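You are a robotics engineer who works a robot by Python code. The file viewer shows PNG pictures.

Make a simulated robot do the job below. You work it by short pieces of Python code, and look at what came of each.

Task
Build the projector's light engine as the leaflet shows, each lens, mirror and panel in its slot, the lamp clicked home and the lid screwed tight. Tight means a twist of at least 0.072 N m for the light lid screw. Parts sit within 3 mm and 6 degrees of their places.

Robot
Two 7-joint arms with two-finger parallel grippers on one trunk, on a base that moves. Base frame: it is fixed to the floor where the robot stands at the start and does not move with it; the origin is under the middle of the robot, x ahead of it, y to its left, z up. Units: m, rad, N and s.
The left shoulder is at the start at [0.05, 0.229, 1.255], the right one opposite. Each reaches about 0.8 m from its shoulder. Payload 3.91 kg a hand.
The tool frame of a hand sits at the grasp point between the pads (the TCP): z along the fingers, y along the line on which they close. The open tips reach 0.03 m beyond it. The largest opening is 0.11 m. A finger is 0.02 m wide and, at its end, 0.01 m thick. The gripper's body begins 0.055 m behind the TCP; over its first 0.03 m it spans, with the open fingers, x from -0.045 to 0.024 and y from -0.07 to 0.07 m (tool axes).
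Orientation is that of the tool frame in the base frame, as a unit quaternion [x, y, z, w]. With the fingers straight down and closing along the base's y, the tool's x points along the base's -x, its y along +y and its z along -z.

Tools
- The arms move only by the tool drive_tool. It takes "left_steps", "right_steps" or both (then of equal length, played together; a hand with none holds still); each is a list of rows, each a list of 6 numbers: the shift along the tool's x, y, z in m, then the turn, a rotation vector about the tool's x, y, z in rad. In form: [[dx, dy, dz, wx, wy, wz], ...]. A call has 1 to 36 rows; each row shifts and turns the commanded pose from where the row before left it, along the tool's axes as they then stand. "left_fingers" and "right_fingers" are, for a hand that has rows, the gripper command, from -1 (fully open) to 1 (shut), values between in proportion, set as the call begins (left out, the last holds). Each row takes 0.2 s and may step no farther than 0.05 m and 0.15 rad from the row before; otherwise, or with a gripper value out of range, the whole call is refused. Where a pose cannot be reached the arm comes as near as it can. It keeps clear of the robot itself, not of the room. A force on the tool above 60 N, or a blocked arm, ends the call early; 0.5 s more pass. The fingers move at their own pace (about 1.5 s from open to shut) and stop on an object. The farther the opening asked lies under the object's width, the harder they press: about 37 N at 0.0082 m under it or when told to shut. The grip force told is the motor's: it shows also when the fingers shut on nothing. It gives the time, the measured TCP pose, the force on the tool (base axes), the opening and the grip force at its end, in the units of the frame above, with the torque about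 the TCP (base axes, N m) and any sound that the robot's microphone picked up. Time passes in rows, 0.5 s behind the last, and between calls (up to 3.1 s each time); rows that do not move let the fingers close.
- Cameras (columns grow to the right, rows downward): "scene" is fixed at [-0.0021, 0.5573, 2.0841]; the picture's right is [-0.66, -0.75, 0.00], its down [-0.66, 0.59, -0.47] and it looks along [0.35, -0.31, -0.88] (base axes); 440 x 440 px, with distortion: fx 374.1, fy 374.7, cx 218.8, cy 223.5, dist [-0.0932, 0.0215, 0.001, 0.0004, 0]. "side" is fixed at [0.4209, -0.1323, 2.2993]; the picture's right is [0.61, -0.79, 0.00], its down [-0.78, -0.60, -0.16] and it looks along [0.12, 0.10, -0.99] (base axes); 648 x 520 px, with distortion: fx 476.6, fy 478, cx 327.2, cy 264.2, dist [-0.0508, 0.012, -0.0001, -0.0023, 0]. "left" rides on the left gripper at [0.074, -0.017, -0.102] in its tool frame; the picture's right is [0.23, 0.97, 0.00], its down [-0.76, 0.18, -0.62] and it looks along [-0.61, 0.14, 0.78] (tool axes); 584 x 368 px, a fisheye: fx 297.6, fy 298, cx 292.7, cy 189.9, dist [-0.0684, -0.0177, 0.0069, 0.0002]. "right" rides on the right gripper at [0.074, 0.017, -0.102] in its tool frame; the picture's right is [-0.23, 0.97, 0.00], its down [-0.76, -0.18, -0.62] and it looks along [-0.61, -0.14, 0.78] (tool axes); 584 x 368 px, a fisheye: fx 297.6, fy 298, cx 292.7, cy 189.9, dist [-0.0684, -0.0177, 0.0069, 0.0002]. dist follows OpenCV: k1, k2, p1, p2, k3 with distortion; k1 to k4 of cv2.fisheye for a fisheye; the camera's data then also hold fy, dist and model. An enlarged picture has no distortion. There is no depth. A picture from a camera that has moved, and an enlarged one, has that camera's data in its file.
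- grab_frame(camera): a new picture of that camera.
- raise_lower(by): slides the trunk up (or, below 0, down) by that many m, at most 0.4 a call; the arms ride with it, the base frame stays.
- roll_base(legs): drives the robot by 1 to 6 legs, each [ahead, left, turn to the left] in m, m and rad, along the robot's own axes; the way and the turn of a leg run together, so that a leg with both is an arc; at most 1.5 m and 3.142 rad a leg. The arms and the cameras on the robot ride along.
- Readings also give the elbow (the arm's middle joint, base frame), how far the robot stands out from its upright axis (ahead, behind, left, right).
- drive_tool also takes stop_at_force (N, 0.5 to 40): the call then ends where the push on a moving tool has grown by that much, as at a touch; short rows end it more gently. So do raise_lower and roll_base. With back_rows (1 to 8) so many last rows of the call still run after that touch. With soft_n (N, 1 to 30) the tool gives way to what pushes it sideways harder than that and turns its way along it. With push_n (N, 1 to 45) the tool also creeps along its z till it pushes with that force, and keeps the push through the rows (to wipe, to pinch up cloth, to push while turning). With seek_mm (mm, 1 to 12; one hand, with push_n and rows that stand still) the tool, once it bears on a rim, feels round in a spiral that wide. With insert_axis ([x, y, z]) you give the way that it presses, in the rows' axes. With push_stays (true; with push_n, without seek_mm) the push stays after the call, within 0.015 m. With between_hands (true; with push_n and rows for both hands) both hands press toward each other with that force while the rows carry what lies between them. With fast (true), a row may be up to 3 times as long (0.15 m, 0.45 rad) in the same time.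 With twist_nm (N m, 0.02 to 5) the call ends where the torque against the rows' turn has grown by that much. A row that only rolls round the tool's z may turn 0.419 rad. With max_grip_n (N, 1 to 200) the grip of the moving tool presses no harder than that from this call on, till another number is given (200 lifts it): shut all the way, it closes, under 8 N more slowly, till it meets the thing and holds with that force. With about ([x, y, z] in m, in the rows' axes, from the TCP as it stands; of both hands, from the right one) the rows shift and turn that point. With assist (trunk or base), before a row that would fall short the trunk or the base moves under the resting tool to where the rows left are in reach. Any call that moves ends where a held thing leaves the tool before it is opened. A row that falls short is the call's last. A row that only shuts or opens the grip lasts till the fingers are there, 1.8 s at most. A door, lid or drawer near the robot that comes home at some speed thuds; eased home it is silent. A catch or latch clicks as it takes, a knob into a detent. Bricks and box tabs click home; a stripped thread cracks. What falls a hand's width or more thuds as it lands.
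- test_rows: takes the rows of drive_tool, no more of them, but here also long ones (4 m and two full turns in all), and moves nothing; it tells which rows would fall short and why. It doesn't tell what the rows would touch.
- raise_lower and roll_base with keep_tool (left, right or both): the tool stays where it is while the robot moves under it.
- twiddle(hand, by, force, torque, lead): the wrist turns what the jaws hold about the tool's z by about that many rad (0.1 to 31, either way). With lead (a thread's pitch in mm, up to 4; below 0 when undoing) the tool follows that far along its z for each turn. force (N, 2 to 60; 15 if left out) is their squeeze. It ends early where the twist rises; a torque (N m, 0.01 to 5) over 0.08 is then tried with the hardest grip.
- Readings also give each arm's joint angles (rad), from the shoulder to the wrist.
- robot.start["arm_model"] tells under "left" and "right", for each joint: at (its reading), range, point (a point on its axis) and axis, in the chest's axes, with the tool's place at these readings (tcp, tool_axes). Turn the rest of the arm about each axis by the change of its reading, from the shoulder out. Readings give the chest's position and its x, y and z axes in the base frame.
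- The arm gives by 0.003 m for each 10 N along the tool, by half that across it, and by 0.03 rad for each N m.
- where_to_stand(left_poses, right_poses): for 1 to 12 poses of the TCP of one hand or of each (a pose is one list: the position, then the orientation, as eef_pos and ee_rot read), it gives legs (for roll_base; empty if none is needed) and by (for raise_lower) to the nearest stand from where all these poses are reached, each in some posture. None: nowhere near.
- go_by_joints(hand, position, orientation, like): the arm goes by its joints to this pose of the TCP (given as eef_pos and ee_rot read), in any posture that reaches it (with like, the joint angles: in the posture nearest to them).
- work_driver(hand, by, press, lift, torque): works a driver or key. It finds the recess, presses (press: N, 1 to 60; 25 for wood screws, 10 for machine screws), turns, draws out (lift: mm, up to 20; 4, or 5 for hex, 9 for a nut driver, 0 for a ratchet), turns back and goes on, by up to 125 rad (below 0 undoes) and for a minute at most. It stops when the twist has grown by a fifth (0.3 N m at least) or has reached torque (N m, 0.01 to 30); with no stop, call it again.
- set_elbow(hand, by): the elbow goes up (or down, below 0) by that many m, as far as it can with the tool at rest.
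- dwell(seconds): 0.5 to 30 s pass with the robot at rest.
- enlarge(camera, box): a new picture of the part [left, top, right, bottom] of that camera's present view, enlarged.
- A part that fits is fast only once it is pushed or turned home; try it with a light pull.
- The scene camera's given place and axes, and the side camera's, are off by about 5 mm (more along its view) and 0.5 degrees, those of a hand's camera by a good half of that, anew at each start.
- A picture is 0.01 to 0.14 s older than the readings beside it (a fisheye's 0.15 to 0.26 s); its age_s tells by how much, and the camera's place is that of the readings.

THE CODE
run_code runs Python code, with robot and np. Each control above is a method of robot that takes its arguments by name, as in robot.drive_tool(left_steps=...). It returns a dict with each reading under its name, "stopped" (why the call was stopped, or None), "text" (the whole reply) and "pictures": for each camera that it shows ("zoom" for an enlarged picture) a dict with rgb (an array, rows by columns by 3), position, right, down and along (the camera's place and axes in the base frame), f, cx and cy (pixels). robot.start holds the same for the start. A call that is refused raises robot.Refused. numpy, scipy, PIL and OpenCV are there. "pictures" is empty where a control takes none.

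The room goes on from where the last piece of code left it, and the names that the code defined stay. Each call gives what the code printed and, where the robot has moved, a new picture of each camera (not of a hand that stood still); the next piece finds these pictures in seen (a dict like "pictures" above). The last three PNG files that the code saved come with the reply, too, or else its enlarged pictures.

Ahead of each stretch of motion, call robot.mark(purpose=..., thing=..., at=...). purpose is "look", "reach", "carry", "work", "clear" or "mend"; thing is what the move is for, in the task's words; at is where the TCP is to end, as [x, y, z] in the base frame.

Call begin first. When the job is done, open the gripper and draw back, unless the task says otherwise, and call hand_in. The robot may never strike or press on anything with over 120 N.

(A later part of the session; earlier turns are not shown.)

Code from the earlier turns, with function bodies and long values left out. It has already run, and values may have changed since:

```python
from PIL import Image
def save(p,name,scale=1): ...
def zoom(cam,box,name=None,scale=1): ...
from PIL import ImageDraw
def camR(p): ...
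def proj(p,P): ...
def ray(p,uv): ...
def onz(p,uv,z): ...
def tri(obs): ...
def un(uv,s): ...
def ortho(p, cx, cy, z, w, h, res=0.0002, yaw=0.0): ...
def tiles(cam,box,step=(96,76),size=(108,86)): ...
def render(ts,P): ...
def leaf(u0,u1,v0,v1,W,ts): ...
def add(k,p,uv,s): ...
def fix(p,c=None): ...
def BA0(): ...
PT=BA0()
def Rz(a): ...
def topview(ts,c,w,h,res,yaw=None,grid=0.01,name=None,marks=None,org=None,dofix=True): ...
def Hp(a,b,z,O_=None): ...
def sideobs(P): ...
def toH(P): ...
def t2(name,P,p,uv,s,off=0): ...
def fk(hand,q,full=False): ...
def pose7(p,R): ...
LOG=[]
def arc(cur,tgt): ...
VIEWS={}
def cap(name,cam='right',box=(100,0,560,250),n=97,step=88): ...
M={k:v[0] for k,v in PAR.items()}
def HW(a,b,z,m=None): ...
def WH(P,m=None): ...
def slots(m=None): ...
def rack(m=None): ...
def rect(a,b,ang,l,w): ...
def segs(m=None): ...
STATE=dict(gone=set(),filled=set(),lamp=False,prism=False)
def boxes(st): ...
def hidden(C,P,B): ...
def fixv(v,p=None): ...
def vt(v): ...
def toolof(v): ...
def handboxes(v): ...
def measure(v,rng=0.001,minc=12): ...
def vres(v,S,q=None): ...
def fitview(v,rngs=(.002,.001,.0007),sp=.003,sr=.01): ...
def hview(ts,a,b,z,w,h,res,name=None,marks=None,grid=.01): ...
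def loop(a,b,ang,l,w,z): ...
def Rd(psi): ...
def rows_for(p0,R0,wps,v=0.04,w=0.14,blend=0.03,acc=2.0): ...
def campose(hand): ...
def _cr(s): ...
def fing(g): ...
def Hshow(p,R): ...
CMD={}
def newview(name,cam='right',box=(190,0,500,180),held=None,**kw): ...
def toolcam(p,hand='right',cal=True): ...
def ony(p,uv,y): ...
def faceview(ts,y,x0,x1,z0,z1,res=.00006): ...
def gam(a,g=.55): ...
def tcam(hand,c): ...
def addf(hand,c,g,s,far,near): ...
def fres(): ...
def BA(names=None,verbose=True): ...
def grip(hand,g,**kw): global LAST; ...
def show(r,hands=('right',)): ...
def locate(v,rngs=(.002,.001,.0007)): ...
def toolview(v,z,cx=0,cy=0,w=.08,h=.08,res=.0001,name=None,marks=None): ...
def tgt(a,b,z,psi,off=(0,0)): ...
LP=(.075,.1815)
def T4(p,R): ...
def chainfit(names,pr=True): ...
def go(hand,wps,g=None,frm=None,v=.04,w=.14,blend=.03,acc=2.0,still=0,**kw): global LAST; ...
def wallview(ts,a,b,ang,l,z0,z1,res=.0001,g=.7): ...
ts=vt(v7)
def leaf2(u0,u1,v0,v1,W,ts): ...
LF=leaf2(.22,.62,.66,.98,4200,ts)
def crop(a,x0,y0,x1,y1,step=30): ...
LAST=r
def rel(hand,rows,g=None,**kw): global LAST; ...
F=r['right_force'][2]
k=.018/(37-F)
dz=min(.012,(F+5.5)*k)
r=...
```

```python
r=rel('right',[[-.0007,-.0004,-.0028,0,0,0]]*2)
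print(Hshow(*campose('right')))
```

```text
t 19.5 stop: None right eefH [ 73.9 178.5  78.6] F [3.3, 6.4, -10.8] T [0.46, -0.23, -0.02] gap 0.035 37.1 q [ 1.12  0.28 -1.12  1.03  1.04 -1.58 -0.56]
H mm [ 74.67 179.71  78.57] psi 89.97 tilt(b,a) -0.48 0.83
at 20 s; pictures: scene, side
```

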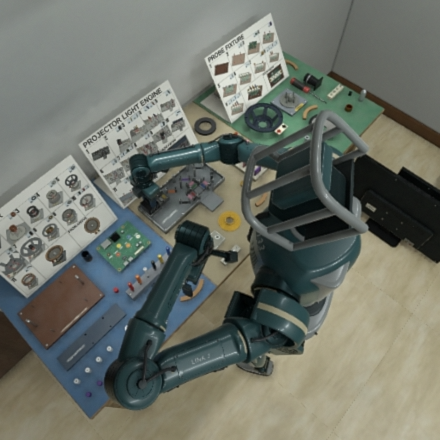

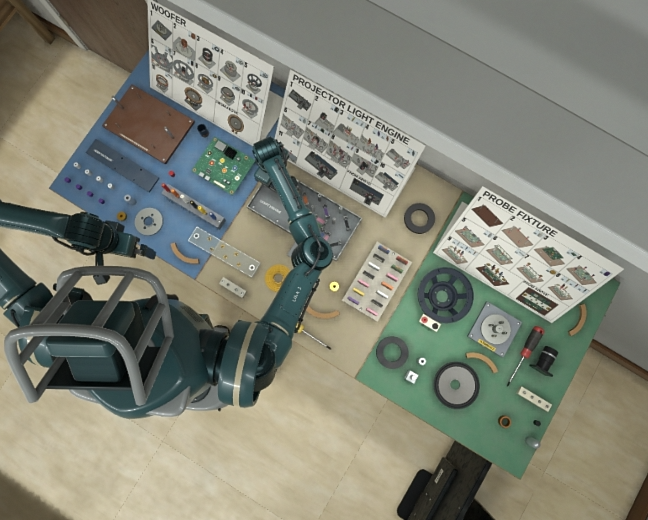

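```python
v=newview('v7',box=(190,0,460,180),held=[((-.0014,0,.05),(.027,.027,.025))]); p,R=locate(v)
A=wallview(vt(v),.075,.1565,0,.06,-.005,.055)
def sideview(ts,x,y0,y1,z0,z1,res=.0001):
    Y,Z=np.meshgrid(np.arange(y0,y1,res),np.arange(z0,z1,res)); im=Image.fromarray(gam(render(ts,np.stack([0*Y+x,Y,Z],-1)))); d=ImageDraw.Draw(im)
    for y in np.arange(np.ceil(y0/.005)*5,y1*1000,5):
        for z in np.arange(np.ceil(z0/.005)*5,z1*1000,5):
            u,w=(y/1000-y0)/res,(z/1000-z0)/res; d.line([(u-2,w),(u+2,w)],fill=(255,255,0)); d.line([(u,w-2),(u,w+2)],fill=(255,255,0))
            if y%10==0 and z%10==0: d.text((u+3,w),'%d,%d'%(y,z),fill=(255,255,0))
    return np.array(im)
B=sideview([toolcam(t) for t in v['tiles']],.0095,-.045,.045,-.025,.035)
save(np.hstack([A[:600],B[:600]]),'a.png')
```

```text
fit n 23 med 0.017 d [ 0.   0.3 -1.2 -0.  -0.3  0.8] H mm [ 74.74 179.98  77.34] psi 90.02 tilt(b,a) -0.49 0.83
at 20 s; pictures: a.png
```

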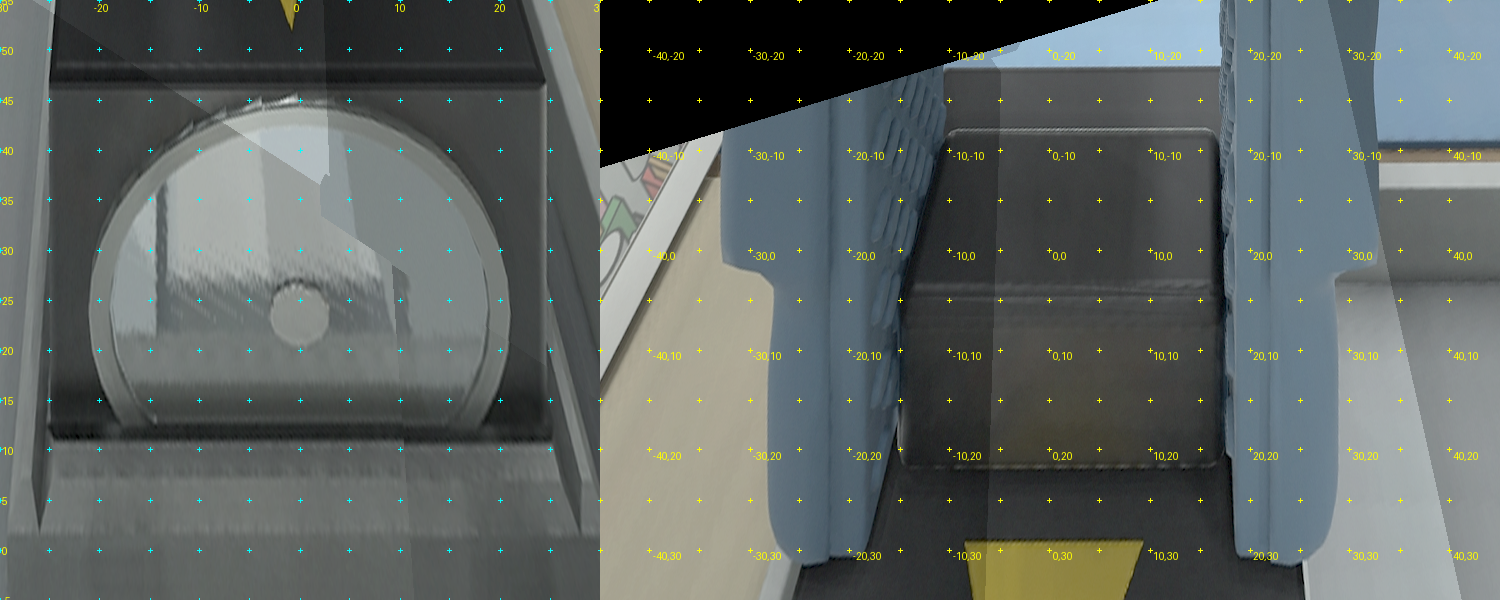

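```python
def go(hand,wps,g=None,frm=None,v=.04,w=.14,blend=.03,acc=2.0,pre=0,still=0,**kw):
    global LAST
    p,R=frm or CMD.get(hand) or campose(hand)
    rows=[[0.]*6]*pre+rows_for(p,R,wps,v,w,blend,acc)+[[0.]*6]*still
    args={hand+'_steps':rows}; args.update(kw)
    if g is not None: args[hand+'_fingers']=g
    r=robot.drive_tool(**args); LAST=r; show(r,(hand,))
    CMD[hand]=None if r['stopped'] else (np.array(wps[-1][0]),wps[-1][1])
    print('   ',len(rows),'rows; aim',Hshow(*wps[-1]).split(' tilt')[0])
    return r
STATE['lamp']=True
ZG=.058
def rk(n,z,psi=0,dx=0): a,b,_=rack()[n]; return tgt(a,b,z,psi,(dx,0))
robot.mark(purpose='clear',thing='lamp',at=HW(*LP,.115).tolist())
r=grip('right',fing(.050))
frm=(toolof(v)[0]+np.array([-.0005,-.001,.0065]),Rd(90))
robot.mark(purpose='reach',thing='white lens array',at=rk('wh1',ZG)[0].tolist())
r=go('right',[(frm[0]+[0,0,.035],Rd(90)),rk('wh1',.105),rk('wh1',.076)],frm=frm,blend=.018)
v=newview('v8',box=(190,0,460,180)); p,R=locate(v)
```

```text
t 20.9 stop: None right eefH [ 73.6 178.1  78.9] F [-0.4, 0.1, 0.3] T [-0.02, 0.03, -0.02] gap 0.0505 0.0 q [ 1.12  0.28 -1.12  1.03  1.04 -1.57 -0.57]
t 24.3 stop: None right eefH [   0.8 -212.5   77.1] F [1.0, -0.7, -0.1] T [0.0, 0.02, 0.01] gap 0.0505 0.1 q [ 0.43  1.41 -0.71  1.74  1.37 -1.33  0.64]
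    15 rows; aim H mm [   0.19 -213.08   76.  ] psi 0.00
fit n 24 med 0.06 d [-4.7  0.2  3.5 -2.8 -1.7 -1.4] H mm [  -3.84 -211.71   80.01] psi 0.01 tilt(b,a) -0.01 -0.41
at 24 s; pictures: scene, right, side, 205_zoom.png, 206_zoom.png, 207_zoom.png
```

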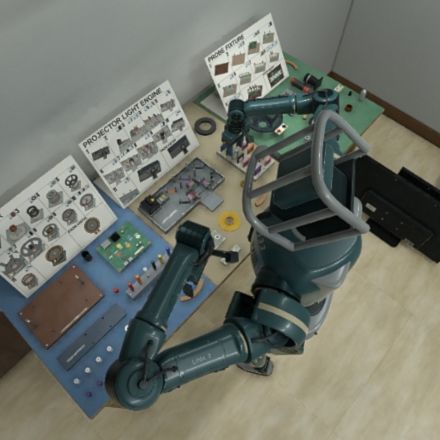

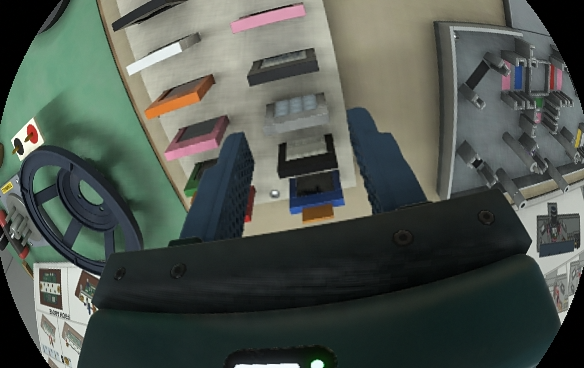

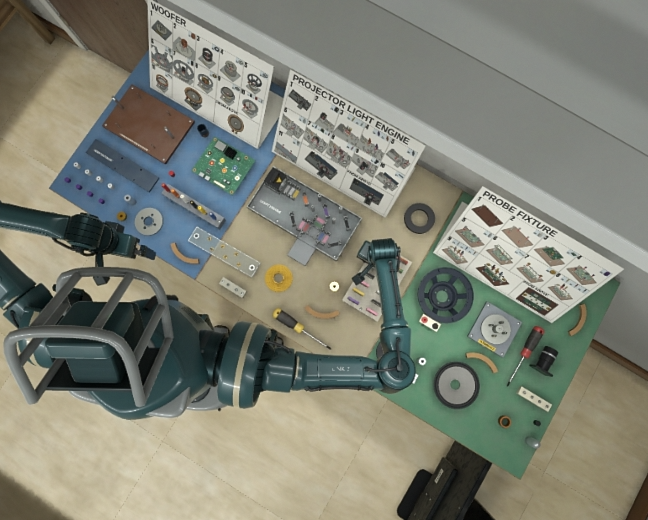

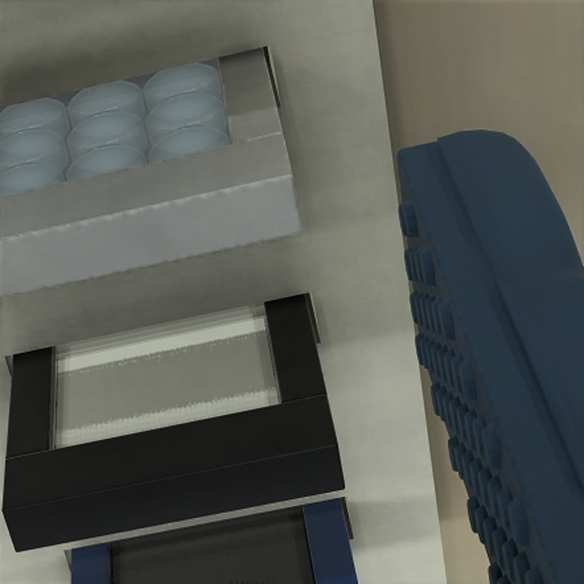

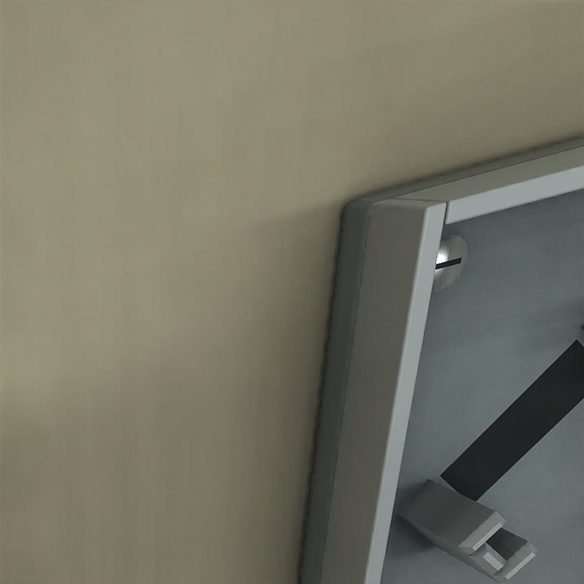

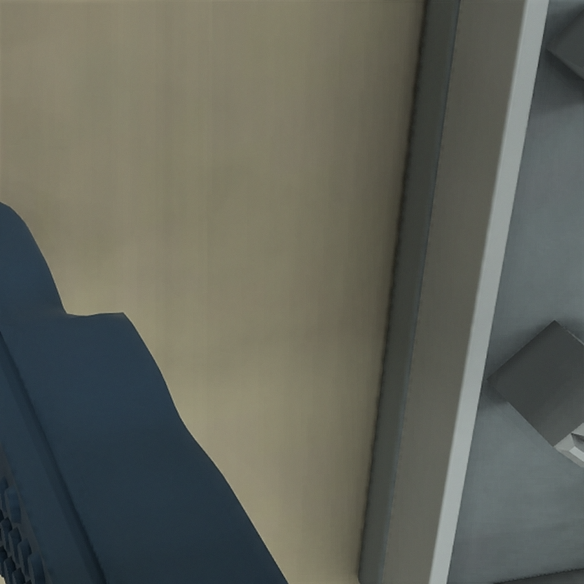

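```python
v=newview('v8',box=(102,0,460,180)); v['d'][:3]=np.array(v['r']['right_eef_pos'])-toolof(v)[0]; print(Hshow(*toolof(v)))
A=np.array(hview(vt(v),-.02,-.245,.040,.12,.12,.0002,None,[loop(*x,.036,.006,M['zs']) for x in rack().values()]))
print(fitview(v,sp=.002,sr=.003),Hshow(*toolof(v)))
B=np.array(hview(vt(v),-.02,-.245,.040,.12,.12,.0002,None,[loop(*x,.036,.006,M['zs']) for x in rack().values()]))
save(np.hstack([A,B]),'a.png')
```

```text
H mm [   0.75 -212.47   77.13] psi 0.09 tilt(b,a) 0.07 -0.24
(83, 0.034, array([ 1.5697, -0.0241,  3.9165,  1.9619,  1.1448, -1.6619])) H mm [   2.35 -212.6    80.43] psi -0.00 tilt(b,a) 0.13 -0.12
at 24 s; pictures: a.png
```

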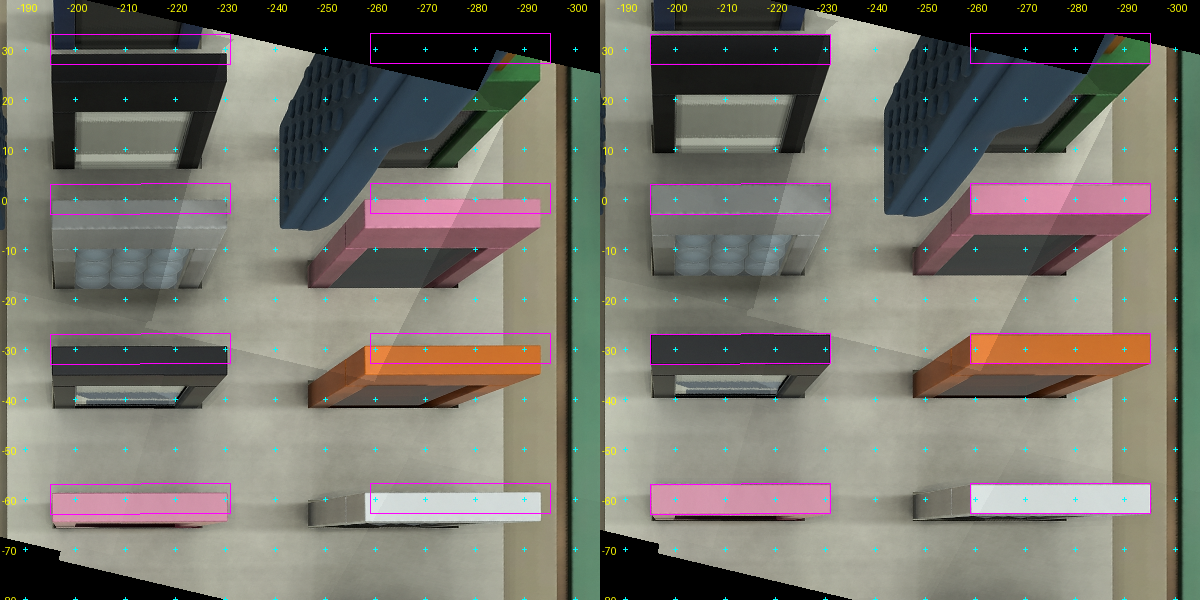

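```python
r=go('right',[rk('wh1',ZG)],frm=(HW(.0008,-.2126,.0768),Rd(0)),v=.01,acc=1.5)
r=grip('right',1)
v=newview('v9',box=(102,0,460,180)); p,R=locate(v)
toolview(v,.018,0,0,.06,.03,.00006,'a.png',[rect(0,0,90,.036,.006)]);
```

```text
t 25.4 stop: None right eefH [   0.5 -214.9   58.9] F [0.8, 0.1, 0.4] T [0.03, -0.04, -0.04] gap 0.0505 0.0 q [ 0.41  1.38 -0.73  1.71  1.34 -1.29  0.63]
    4 rows; aim H mm [   0.19 -213.08   58.  ] psi 0.00
t 26.3 stop: None right eefH [   0.3 -214.4   58.8] F [-0.5, 0.5, 0.2] T [0.03, 0.01, -0.03] gap 0.035 37.0 q [ 0.4   1.38 -0.73  1.71  1.35 -1.29  0.63]
fit n 67 med 0.035 d [-0.2 -0.5 -0.9  0.2  0.7 -0.4] H mm [   0.75 -213.99   58.23] psi 0.15 tilt(b,a) 0.11 -0.14
at 26 s; pictures: scene, right, side, a.png
```

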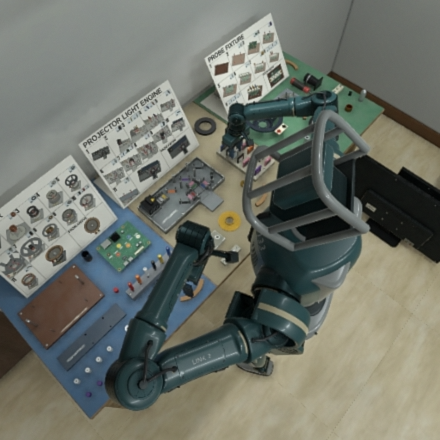

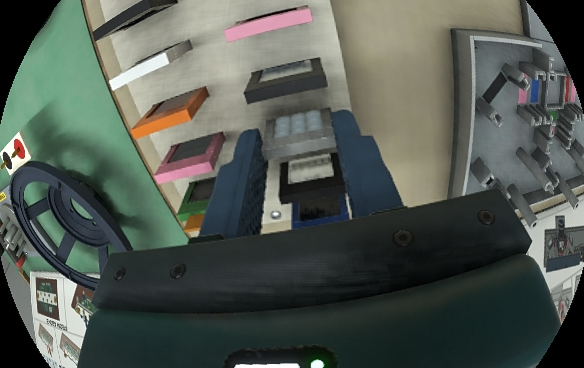

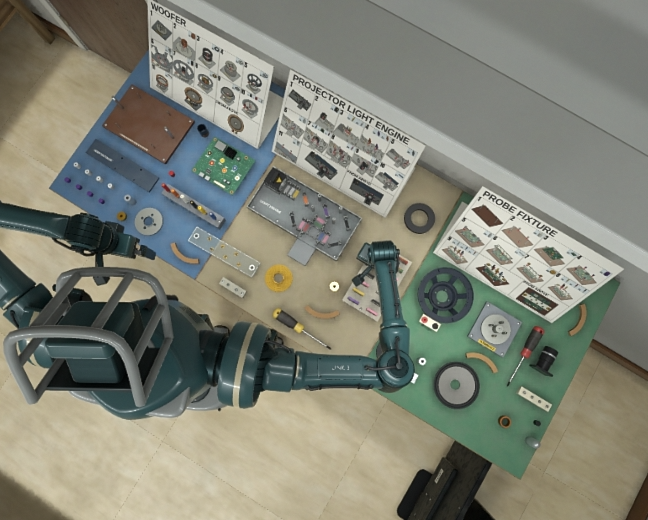

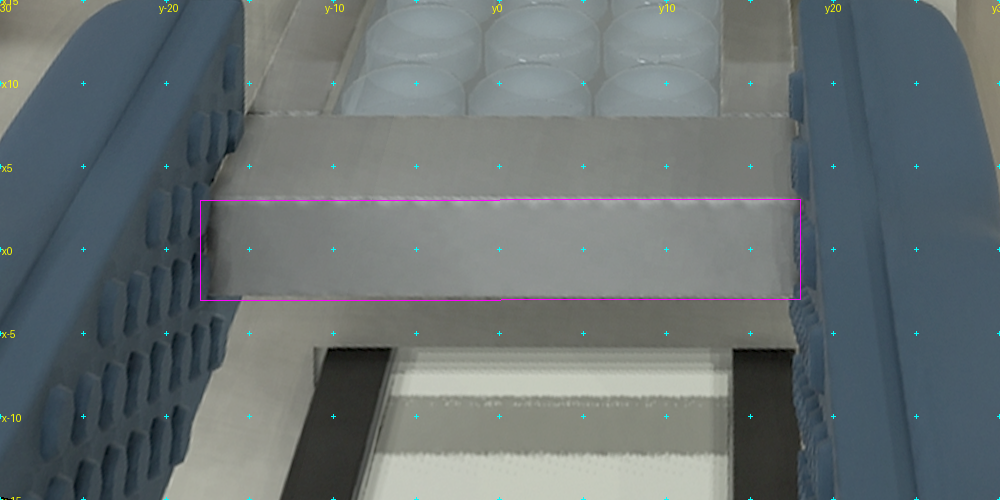

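```python
STATE['gone'].add('wh1'); ZTOP=WH(p)[2]-M['zs']
def sl(n,z,psi,off=(0,0)): a,b,_=slots()[n]; return tgt(a,b,z,psi,off)
robot.mark(purpose='carry',thing='white lens array',at=sl('W1',ZG,90)[0].tolist())
p0,R0_=CMD['right']
r=go('right',[(p0+[0,0,.072],R0_),sl('W1',.128,90),sl('W1',.090,90)],blend=.025,acc=3,still=1)
v=newview('v10',box=(190,0,370,180),held=[((0,0,.04),(.004,.019,.025))]); p,R=locate(v)
save(np.hstack([sideview([toolcam(t) for t in v['tiles']],.003,-.03,.03,.01,.07)[:600],np.array(hview(vt(v),.075,.125,.020,.06,.06,.0001,None,[loop(*slots()[k],.036,.006,.020) for k in('W1','W2','Y')]))[:600]]),'a.png')
```

```text
t 30.2 stop: None right eefH [ 74.9 140.8  87.2] F [-1.1, 0.4, 0.1] T [0.0, 0.0, -0.03] gap 0.035 36.8 q [ 1.08  0.38 -1.06  1.16  1.02 -1.64 -0.58]
    18 rows; aim H mm [ 75.01 143.    90.  ] psi 90.00
fit n 27 med 0.017 d [ 0.1  0.2 -0.1  0.3 -0.1 -1.3] H mm [ 73.97 142.15  87.7 ] psi 89.96 tilt(b,a) -0.62 0.19
at 30 s; pictures: scene, right, side, a.png
```

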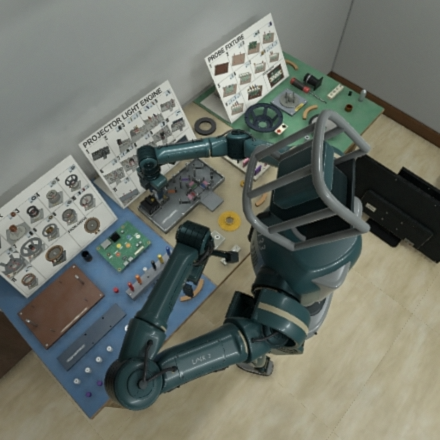

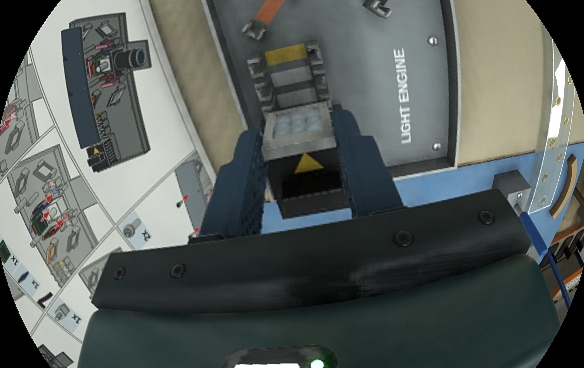

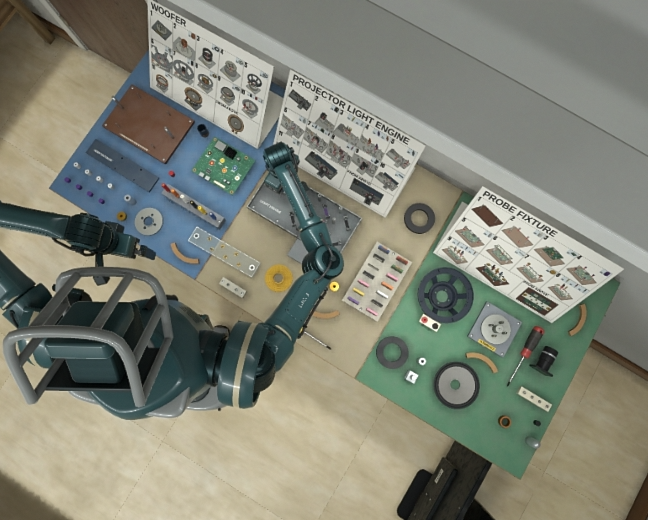

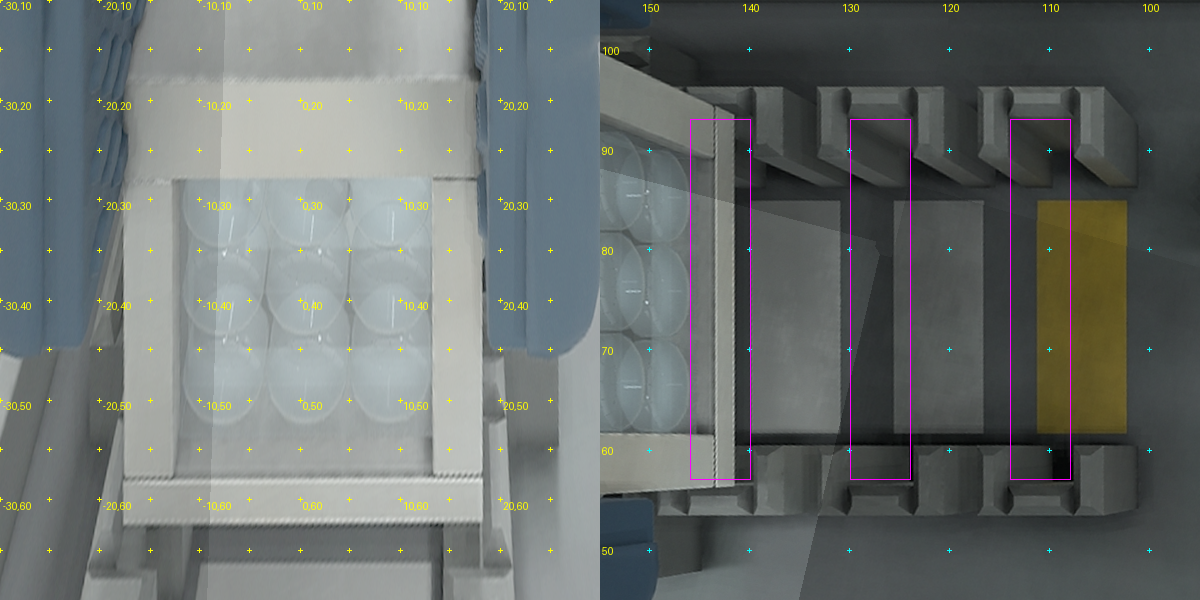

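```python
def edge(ts,c,u,nn,hl,rng=.0009,N=45):
    offs=np.linspace(-rng,rng,N); P=np.array(c)+np.linspace(-hl,hl,31)[:,None,None]*np.array(u)+offs[None,:,None]*np.array(nn)
    pr=render(ts,P).astype(float).mean(0); g=np.linalg.norm(np.gradient(pr,axis=0),axis=1); i=int(np.argmax(g)); lo=hi=i
    while lo>0 and g[lo-1]>.4*g[i]: lo-=1
    while hi<N-1 and g[hi+1]>.4*g[i]: hi+=1
    wv=g[lo:hi+1]-.4*g[i]; return (offs[lo:hi+1]*wv).sum()/wv.sum(),np.linalg.norm(pr[hi]-pr[lo])
SH=.044
def held(v,ztop,x0=0):
    ts=[toolcam(t,v['cam']) for t in v['tiles']]; zb=ztop+SH
    e=[edge(ts,(x0+.0029,y,zb),(0,1,0),(1,0,0),.004) for y in(-.008,0,.008)]
    dx=x0+np.median([a for a,_ in e])
    s=[edge(ts,(dx+.0029,y,zb-.008),(0,0,1),(0,1,0),.005) for y in(-.0179,.0179)]
    dy=(s[0][0]+s[1][0])/2
    print('   held: bottom',[(round(a*1000,2),int(c)) for a,c in e],'sides',[(round(a*1000,2),int(c)) for a,c in s],'-> off',round(dx*1000,2),round(dy*1000,2))
    return np.array([dx,dy,zb])
def seat(n,v,off,psi,zfloor=0,over=.0018,force=7,hand='right',abz=None):
    p,R=toolof(v); Rc=CMD[hand][1]; a,b=abz or slots()[n][:2]
    bot=p+R@off; e=HW(a,b,0)-bot; print('   bottom H',np.round(WH(bot)*1000,2),'shift',np.round(e@Rz(M['yaw'])*1000,2))
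    h=WH(bot)[2]; lat=np.array([e[0],e[1],0])
    return go(hand,[(p+lat+[0,0,-max(.001,h-.0228)],Rc),(p+lat+[0,0,-(h-zfloor)-over],Rc)],frm=(p,Rc),v=.005,blend=.001,acc=1,stop_at_force=force)
off=held(v,ZTOP)
robot.mark(purpose='carry',thing='white lens array',at=sl('W1',.062,90)[0].tolist())
r=seat('W1',v,off,90)
v=newview('v11',box=(190,0,370,180),held=[((0,0,.04),(.004,.019,.025))]); p,R=locate(v)
save(sideview([toolcam(t) for t in v['tiles']],.003,-.03,.03,.01,.07)[:600],'a.png')
```

```text
held: bottom [(np.float64(0.1), 154), (np.float64(0.08), 174), (np.float64(0.06), 144)] sides [(np.float64(0.25), 86), (np.float64(0.3), 155)] -> off 0.08 0.27
   bottom H [ 74.36 142.27  25.38] shift [  0.64   0.72 -25.38]
t 32.0 stop: None right eefH [ 76.2 143.2  64.5] F [-1.9, -0.5, 4.7] T [-0.02, 0.03, -0.05] gap 0.035 37.5 q [ 1.05  0.36 -1.07  1.09  1.   -1.59 -0.61]
    7 rows; aim H mm [ 74.61 142.88  60.52] psi 90.00
fit n 24 med 0.021 d [ 0.   1.5 -0.3  0.7  0.  -0. ] H mm [ 75.45 142.71  64.06] psi 89.93 tilt(b,a) -0.09 -0.13
at 32 s; pictures: scene, right, side, a.png
```

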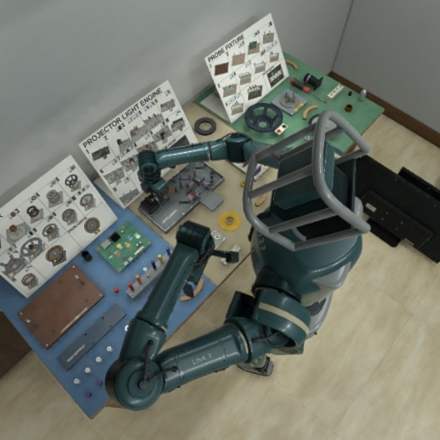

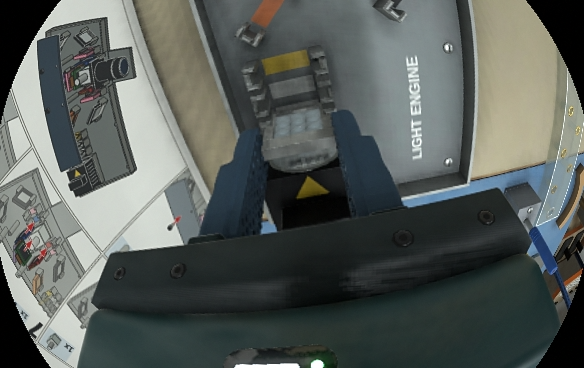

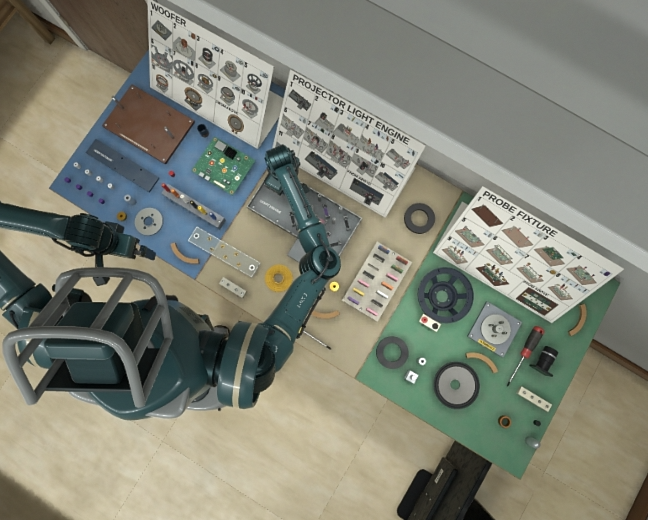

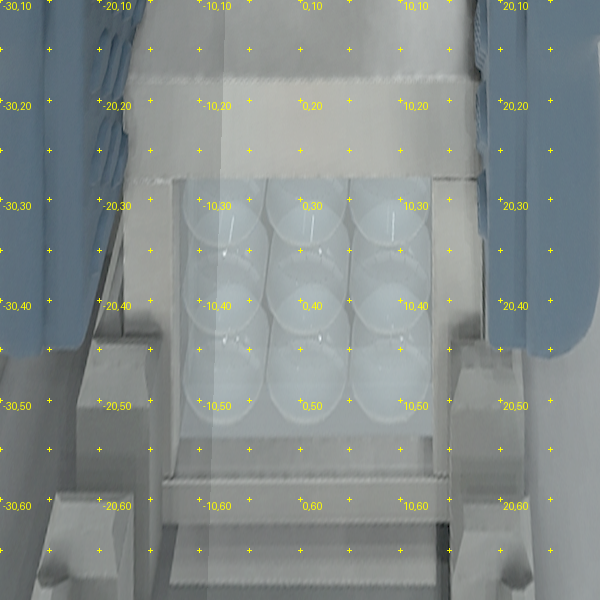

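```python
CMD['right']=(HW(.07564,.14372,.0628),Rd(90))
BIAS={'right':[(WH(rk('wh1',ZG)[0]),np.array([.00056,-.0009,.0002])),(WH(sl('W1',.088,90)[0]),np.array([-.001,-.00085,-.0023]))],'left':[]}
def bias(p,hand='right'):
    if not BIAS[hand]: return np.zeros(3)
    h=WH(p); w=np.array([(1+.15*i)/(np.linalg.norm((h-q)*[1,1,.3])+.03)**3 for i,(q,_) in enumerate(BIAS[hand])]); return Rz(M['yaw'])@(w@np.array([b for _,b in BIAS[hand]])/w.sum())
def ff(w,hand='right'): return (w[0]-bias(w[0],hand),w[1])
def learn(v):
    h=v['cam']; p,_=toolof(v); b=(p-CMD[h][0])@Rz(M['yaw']); BIAS[h].append((WH(p),b)); print('   bias',np.round(b*1000,2))
def seat(n,v,off,zfloor=0,over=.001,force=7,hand='right',abz=None,zmid=.0228):
    p,R=toolof(v); pc,Rc=CMD[hand]; a,b=abz or slots()[n][:2]
    bot=p+R@off; e=HW(a,b,0)-bot; print('   bottom H',np.round(WH(bot)*1000,2),'shift',np.round(e@Rz(M['yaw'])*1000,2))
    h=WH(bot)[2]; lat=np.array([e[0],e[1],0])
    return go(hand,[(pc+lat+[0,0,-max(.001,h-zmid)],Rc),(pc+lat+[0,0,-(h-zfloor)-over],Rc)],v=.005,blend=.001,acc=1,stop_at_force=force)
def blank(): Image.new('RGB',(8,8)).save('a.png')
def leave_to(prev,n,label,dx=0,gap=.046,lift=.030,psi=0,zc=.100):
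    pc,Rc=CMD['right']
    robot.mark(purpose='clear',thing=prev,at=(pc+[0,0,lift]).tolist())
    grip('right',fing(gap))
    t=rk(n,ZG,psi,dx); robot.mark(purpose='reach',thing=label,at=t[0].tolist())
    zc=max(zc,WH(pc)[2]+lift)
    up=pc+[0,0,zc-WH(pc)[2]]
    return go('right',[(up,Rc),ff(rk(n,zc,psi,dx)),ff(t)],g=fing(.048),blend=.016,acc=2.5,stop_at_force=None) if False else go('right',[(up,Rc),ff(rk(n,zc,psi,dx)),ff(t)],g=fing(max(gap,.046)) if gap<.043 else None,blend=.016,acc=2.5)
STATE['filled'].add('W1')
r=leave_to('white lens array','wh2','white lens array',zc=.103)
print(Hshow(*campose('right')))
```

```text
t 32.9 stop: None right eefH [ 75.6 142.2  63.5] F [-0.4, -0.6, -0.1] T [-0.01, 0.01, 0.0] gap 0.0455 0.0 q [ 1.05  0.36 -1.07  1.1   1.   -1.59 -0.6 ]
t 36.5 stop: None right eefH [ -61.1 -276.4   55.9] F [0.6, 0.3, 0.2] T [0.0, -0.02, 0.01] gap 0.0455 0.1 q [ 0.23  1.72 -0.88  1.85  1.54 -0.92  0.57]
    16 rows; aim H mm [ -60.28 -276.22   57.84] psi 0.00
H mm [ -61.58 -275.43   56.43] psi -0.13 tilt(b,a) -0.08 0.03
at 37 s; pictures: scene, right, side
```

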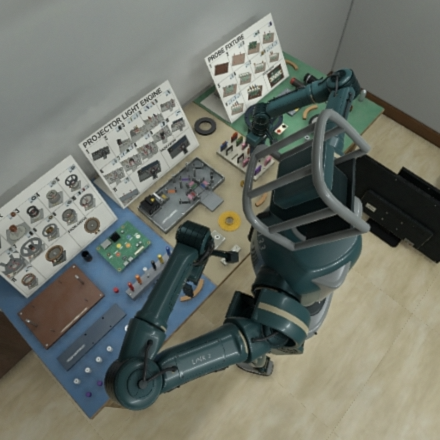

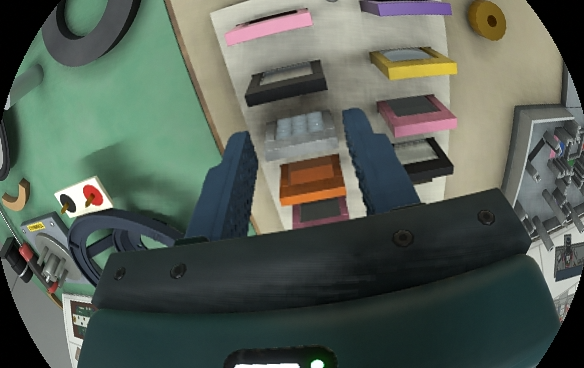

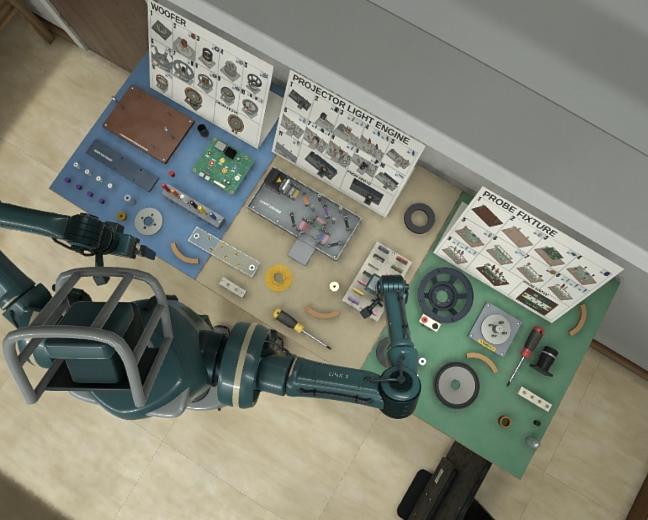

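```python
def pickcheck(n,name,x0=None,box=(190,0,460,180)):
    v=newview(name,box=box); p,R=locate(v); learn(v)
    a,b,_=rack()[n]; q=R.T@(HW(a,b,M['zs'])-p); print('   slide top in tool',np.round(q*1000,2))
    ts=[toolcam(t) for t in v['tiles']]
    e=edge(ts,(q[0]-.0029,.0135,q[2]),(0,1,0),(1,0,0),.0025); e2=edge(ts,(q[0]+.0029,0,q[2]),(0,1,0),(1,0,0),.008)
    print('   top edges',round(e[0]*1000,2),int(e[1]),round(e2[0]*1000,2),int(e2[1]))
    STATE['gone'].add(n); return v,q
def fixedcheck(a,b,z,w,h,res,marks,name='a.png'):
    out=[]
    for cam in('side','scene'):
        q=fix({**robot.start['pictures'][cam],'cam':cam}); uv=proj(q,np.array([HW(a+i*h/2,b+j*w/2,z) for i in(-1,1) for j in(-1,1)]))
        t=zoom(cam,[*(uv.min(0)-2),*(uv.max(0)+3)]); t['cam']=cam
        out.append(np.array(hview([fix(t)],a,b,z,w,h,res,None,marks)))
    save(np.hstack(out),name)
r=grip('right',1)
v,Q=pickcheck('wh2','v12')
fixedcheck(.075,.165,.046,.10,.07,.00016,[loop(*slots()['W1'],.036,.006,.046),loop(*LP,0,.05,.05,.046)])
```

```text
t 37.3 stop: None right eefH [ -61.  -276.3   56.1] F [0.7, -0.9, -0.1] T [0.0, -0.02, -0.02] gap 0.0347 37.1 q [ 0.23  1.72 -0.88  1.85  1.54 -0.92  0.57]
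fit n 51 med 0.041 d [ 0.5 -1.4 -0.1  1.  -0.8  0.9] H mm [ -61.1  -276.86   56.58] psi -0.07 tilt(b,a) -0.15 0.05
   bias [-0.82 -0.64 -1.26]
   slide top in tool [-1.31 -0.27 16.68]
   top edges 0.04 25 0.24 49
at 37 s; pictures: scene, right, side, a.png
```

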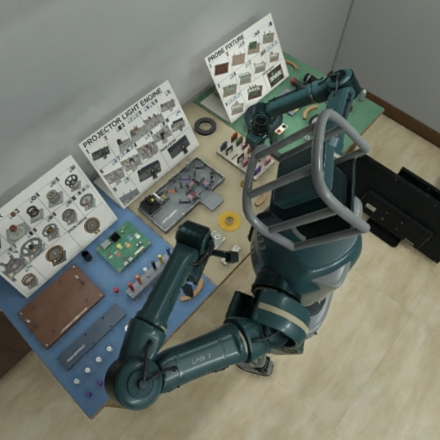

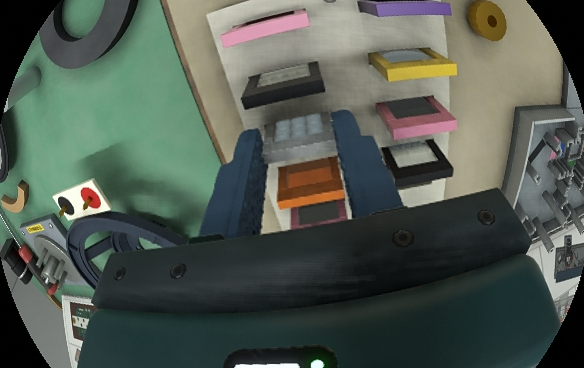

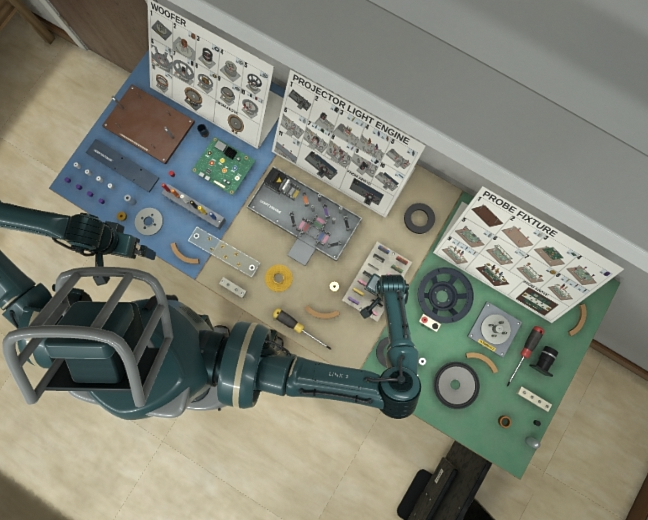

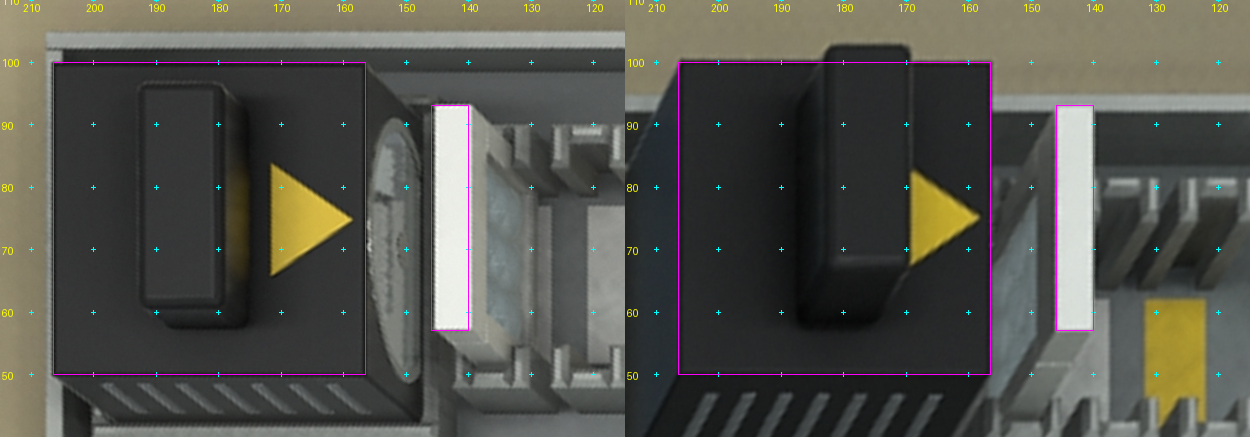

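```python
def polypts(q,n=60): return np.concatenate([np.linspace(q[i],q[(i+1)%len(q)],n) for i in range(len(q))])
def sdist(P,o):
    if o[0]=='c': return np.linalg.norm(P-o[1],axis=1)-o[2]
    a,b,g,l,w=o[1]; c,s=np.cos(np.radians(g)),np.sin(np.radians(g)); d=P-[a,b]; x=abs(d@[c,s])-l/2; y=abs(d@[-s,c])-w/2
    return np.hypot(np.maximum(x,0),np.maximum(y,0))+np.minimum(np.maximum(x,y),0)
def clear(n,psi,dx,gap,filled,prism=True):
    a,b,_=slots()[n]; ux=-np.array([np.cos(np.radians(psi)),np.sin(np.radians(psi))]); uy=np.array([-np.sin(np.radians(psi)),np.cos(np.radians(psi))])
    c=np.array([a,b])-dx*ux; P=np.concatenate([polypts(rect(*(c+s*uy*(gap/2+.0055)),psi,.0206,.011)) for s in(-1,1)])
    ob={k:('r',(*slots()[k],.036,.006)) for k in filled if k!=n}; ob['lamp']=('r',(*LP,0,.05,.053))
    if prism: ob['prism']=('r',(0,0,0,.028,.028))
    for s in(-1,1): ob['boss%d'%s]=('c',np.array([.098,s*.0375]),.0056); ob['pin%d'%s]=('c',np.array([.058,s*.0375]),.0046)
    d={k:sdist(P,o).min() for k,o in ob.items()}; k=min(d,key=d.get); return '%s %.1f'%(k,d[k]*1000)
order=[('W2',90),('Y',90),('O',-45),('P',-45),('M1',-45),('M2',-45),('M3',45),('G',0),('R',90),('B',90),('K3',0),('K1',90),('K2',90)]
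done=['W1']
for n,psi in order:
    print(n,psi,[(dx,clear(n,psi,dx/1000,.044,done,n[0] in'GRBK')) for dx in(-5,-3,0,3,5)]); done.append(n)
def carry(n,psi,q,label,name,zc=.108,via=None,box=(190,0,370,180)):
    robot.mark(purpose='carry',thing=label,at=sl(n,q[2]+.046,psi,q[:2])[0].tolist())
    p0,R0_=CMD['right']; off=(q[0],0)
    r=go('right',[(p0+[0,0,zc-.040],R0_)]+(via or [])+[ff(sl(n,q[2]+zc,psi,off)),ff(sl(n,q[2]+.072,psi,off))],blend=.022,acc=3,still=1)
    assert not r['stopped'] and r['right_finger_gap']>.033
    v=newview(name,box=box,held=[((q[0],0,q[2]+.022),(.004,.019,.024))]); locate(v); learn(v)
    off=held(v,q[2],q[0]); return v,off
def hoverpic(v,n,off,name='a.png'):
    p,R=toolof(v); a,b,g=slots()[n]
    A=sideview([toolcam(t) for t in v['tiles']],off[0]+.003,-.025,.025,.025,.075)[:500]
    B=gam(np.array(hview(vt(v),a+(-.012*np.cos(np.arctan2(-R[1,0],-R[0,0])-M['yaw'])),b+(-.012*np.sin(np.arctan2(-R[1,0],-R[0,0])-M['yaw'])),.020,.07,.07,.00014,None,[loop(*x,.036,.006,.020) for x in slots().values()])),.7)[:500]
    save(np.hstack([A[:len(B)],B[:len(A)]]),name)
v,off=carry('W2',90,Q,'white lens array','v13'); hoverpic(v,'W2',off)
```

```text
W2 90 [(-5, 'W1 8.7'), (-3, 'W1 7.0'), (0, 'W1 4.8'), (3, 'W1 4.0'), (5, 'W1 4.0')]
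Y 90 [(-5, 'W2 8.7'), (-3, 'W2 7.0'), (0, 'W2 4.8'), (3, 'W2 4.0'), (5, 'W2 4.0')]
O -45 [(-5, 'Y -1.2'), (-3, 'Y 0.3'), (0, 'pin1 2.4'), (3, 'pin1 1.1'), (5, 'pin1 0.9')]
P -45 [(-5, 'boss1 4.2'), (-3, 'boss1 4.2'), (0, 'pin-1 2.3'), (3, 'pin-1 1.1'), (5, 'pin-1 0.9')]
M1 -45 [(-5, 'Y 32.8'), (-3, 'Y 32.1'), (0, 'Y 31.4'), (3, 'Y 30.9'), (5, 'Y 30.7')]
M2 -45 [(-5, 'boss-1 4.2'), (-3, 'boss-1 4.2'), (0, 'boss-1 4.2'), (3, 'boss-1 4.6'), (5, 'boss-1 5.4')]
M3 45 [(-5, 'M2 34.3'), (-3, 'M2 32.6'), (0, 'M2 30.0'), (3, 'M2 27.6'), (5, 'M2 26.1')]
G 0 [(-5, 'prism 8.0'), (-3, 'prism 8.0'), (0, 'prism 8.4'), (3, 'prism 9.8'), (5, 'prism 11.1')]
R 90 [(-5, 'G -3.0'), (-3, 'G -3.0'), (0, 'G -1.3'), (3, 'G 1.7'), (5, 'G 3.7')]
B 90 [(-5, 'G 3.7'), (-3, 'G 1.7'), (0, 'G -1.3'), (3, 'G -3.0'), (5, 'G -3.0')]
K3 0 [(-5, 'G 4.0'), (-3, 'G 4.0'), (0, 'pin-1 1.9'), (3, 'pin-1 0.2'), (5, 'pin-1 -0.1')]
K1 90 [(-5, 'R 4.0'), (-3, 'R 4.0'), (0, 'R 4.8'), (3, 'R 7.0'), (5, 'R 8.7')]
K2 90 [(-5, 'B 8.7'), (-3, 'B 7.0'), (0, 'B 4.8'), (3, 'B 4.0'), (5, 'B 4.0')]
t 41.1 stop: None right eefH [ 76.9 124.3  91.9] F [-0.3, 0.2, 0.0] T [-0.04, -0.01, 0.01] gap 0.0347 36.9 q [ 1.04  0.41 -0.99  1.19  0.99 -1.68 -0.61]
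    18 rows; aim H mm [ 76.   126.54  90.97] psi 90.00
fit n 25 med 0.02 d [ 1.3 -0.4  2.7  0.1 -0.2 -2.7] H mm [ 76.45 125.15  93.74] psi 90.04 tilt(b,a) -0.06 0.23
   bias [ 0.45 -1.39  2.76]
   held: bottom [(np.float64(0.28), 115), (np.float64(0.29), 124), (np.float64(0.3), 125)] sides [(np.float64(0.21), 112), (np.float64(0.23), 84)] -> off -1.02 0.22
at 41 s; pictures: scene, right, side, a.png
```

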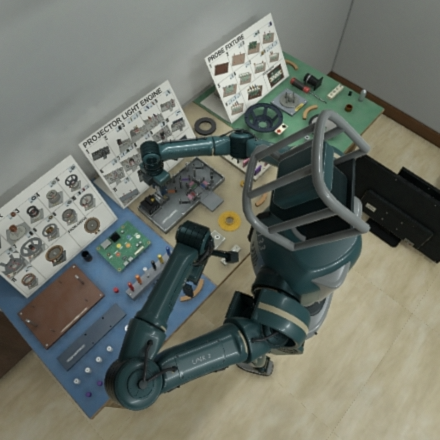

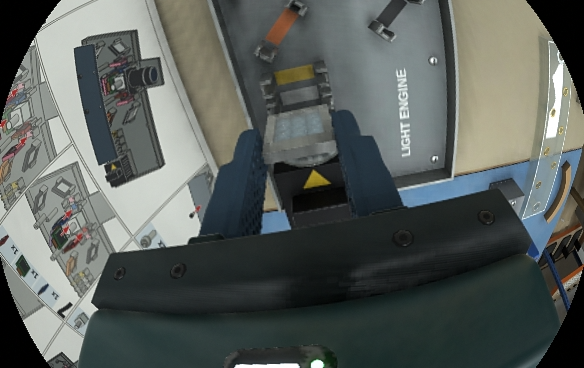

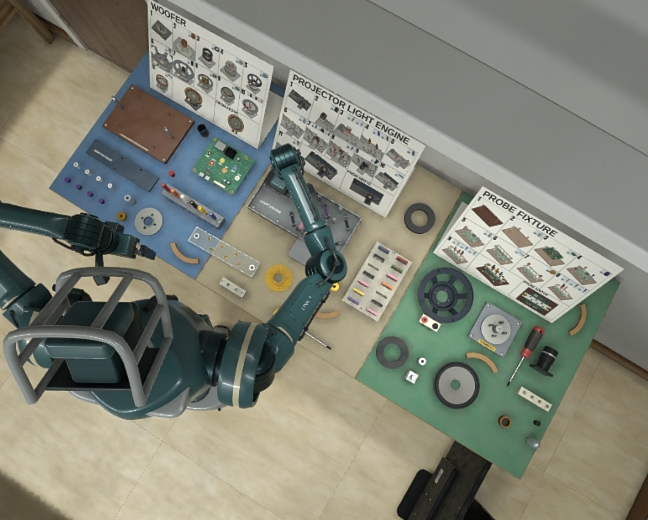

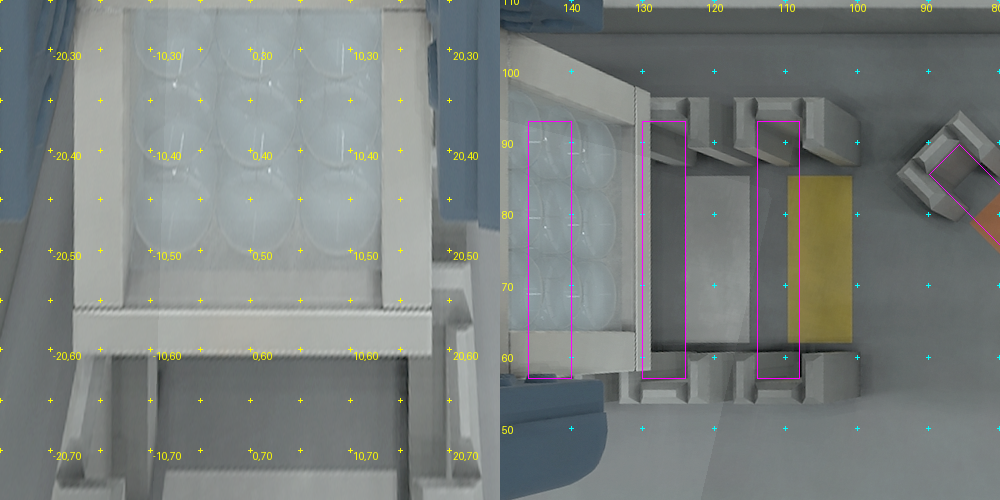

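```python
print(LAST['chest position'],LAST['chest axes'][0])
r=robot.dwell(seconds=0.5); LAST=r; show(r); print(r['chest position'],r['chest axes'][0])
v=newview('v14',box=(190,0,370,180),held=VIEWS['v13']['held']); locate(v); BIAS['right'].pop(); learn(v); blank()
for L in LOG[-9:]: print(L['time'],L['chest position'],L['chest axes'][0])
```

```text
[0.1277, 0.1379, 1.258] [0.8927, 0.4507, 0.0]
t 41.6 stop: None right eefH [ 76.9 124.3  91.9] F [0.5, -1.3, 0.4] T [0.04, -0.02, 0.02] gap 0.0347 36.6 q [ 1.04  0.41 -0.99  1.19  0.99 -1.68 -0.61]
[0.1277, 0.1378, 1.2579] [0.8927, 0.4507, 0.0]
fit n 25 med 0.016 d [ 1.3 -0.3  0.6 -0.1 -0.2 -2.9] H mm [ 76.52 125.21  91.61] psi 89.99 tilt(b,a) -0.05 0.22
   bias [ 0.52 -1.33  0.64]
25.4 [0.1293, 0.1387, 1.256] [0.8927, 0.4507, 0.0]
26.3 [0.1293, 0.1388, 1.256] [0.8927, 0.4507, 0.0]
30.2 [0.128, 0.1373, 1.2566] [0.8927, 0.4507, 0.0]
32.0 [0.1279, 0.1365, 1.2574] [0.8927, 0.4506, 0.0008]
32.9 [0.1278, 0.1378, 1.2582] [0.8927, 0.4507, 0.0]
36.5 [0.1277, 0.1378, 1.2587] [0.8927, 0.4507, 0.0]
37.3 [0.1277, 0.1378, 1.2587] [0.8927, 0.4507, 0.0]
41.1 [0.1277, 0.1379, 1.258] [0.8927, 0.4507, 0.0]
41.6 [0.1277, 0.1378, 1.2579] [0.8927, 0.4507, 0.0]
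at 42 s; pictures: scene, side, a.png
```

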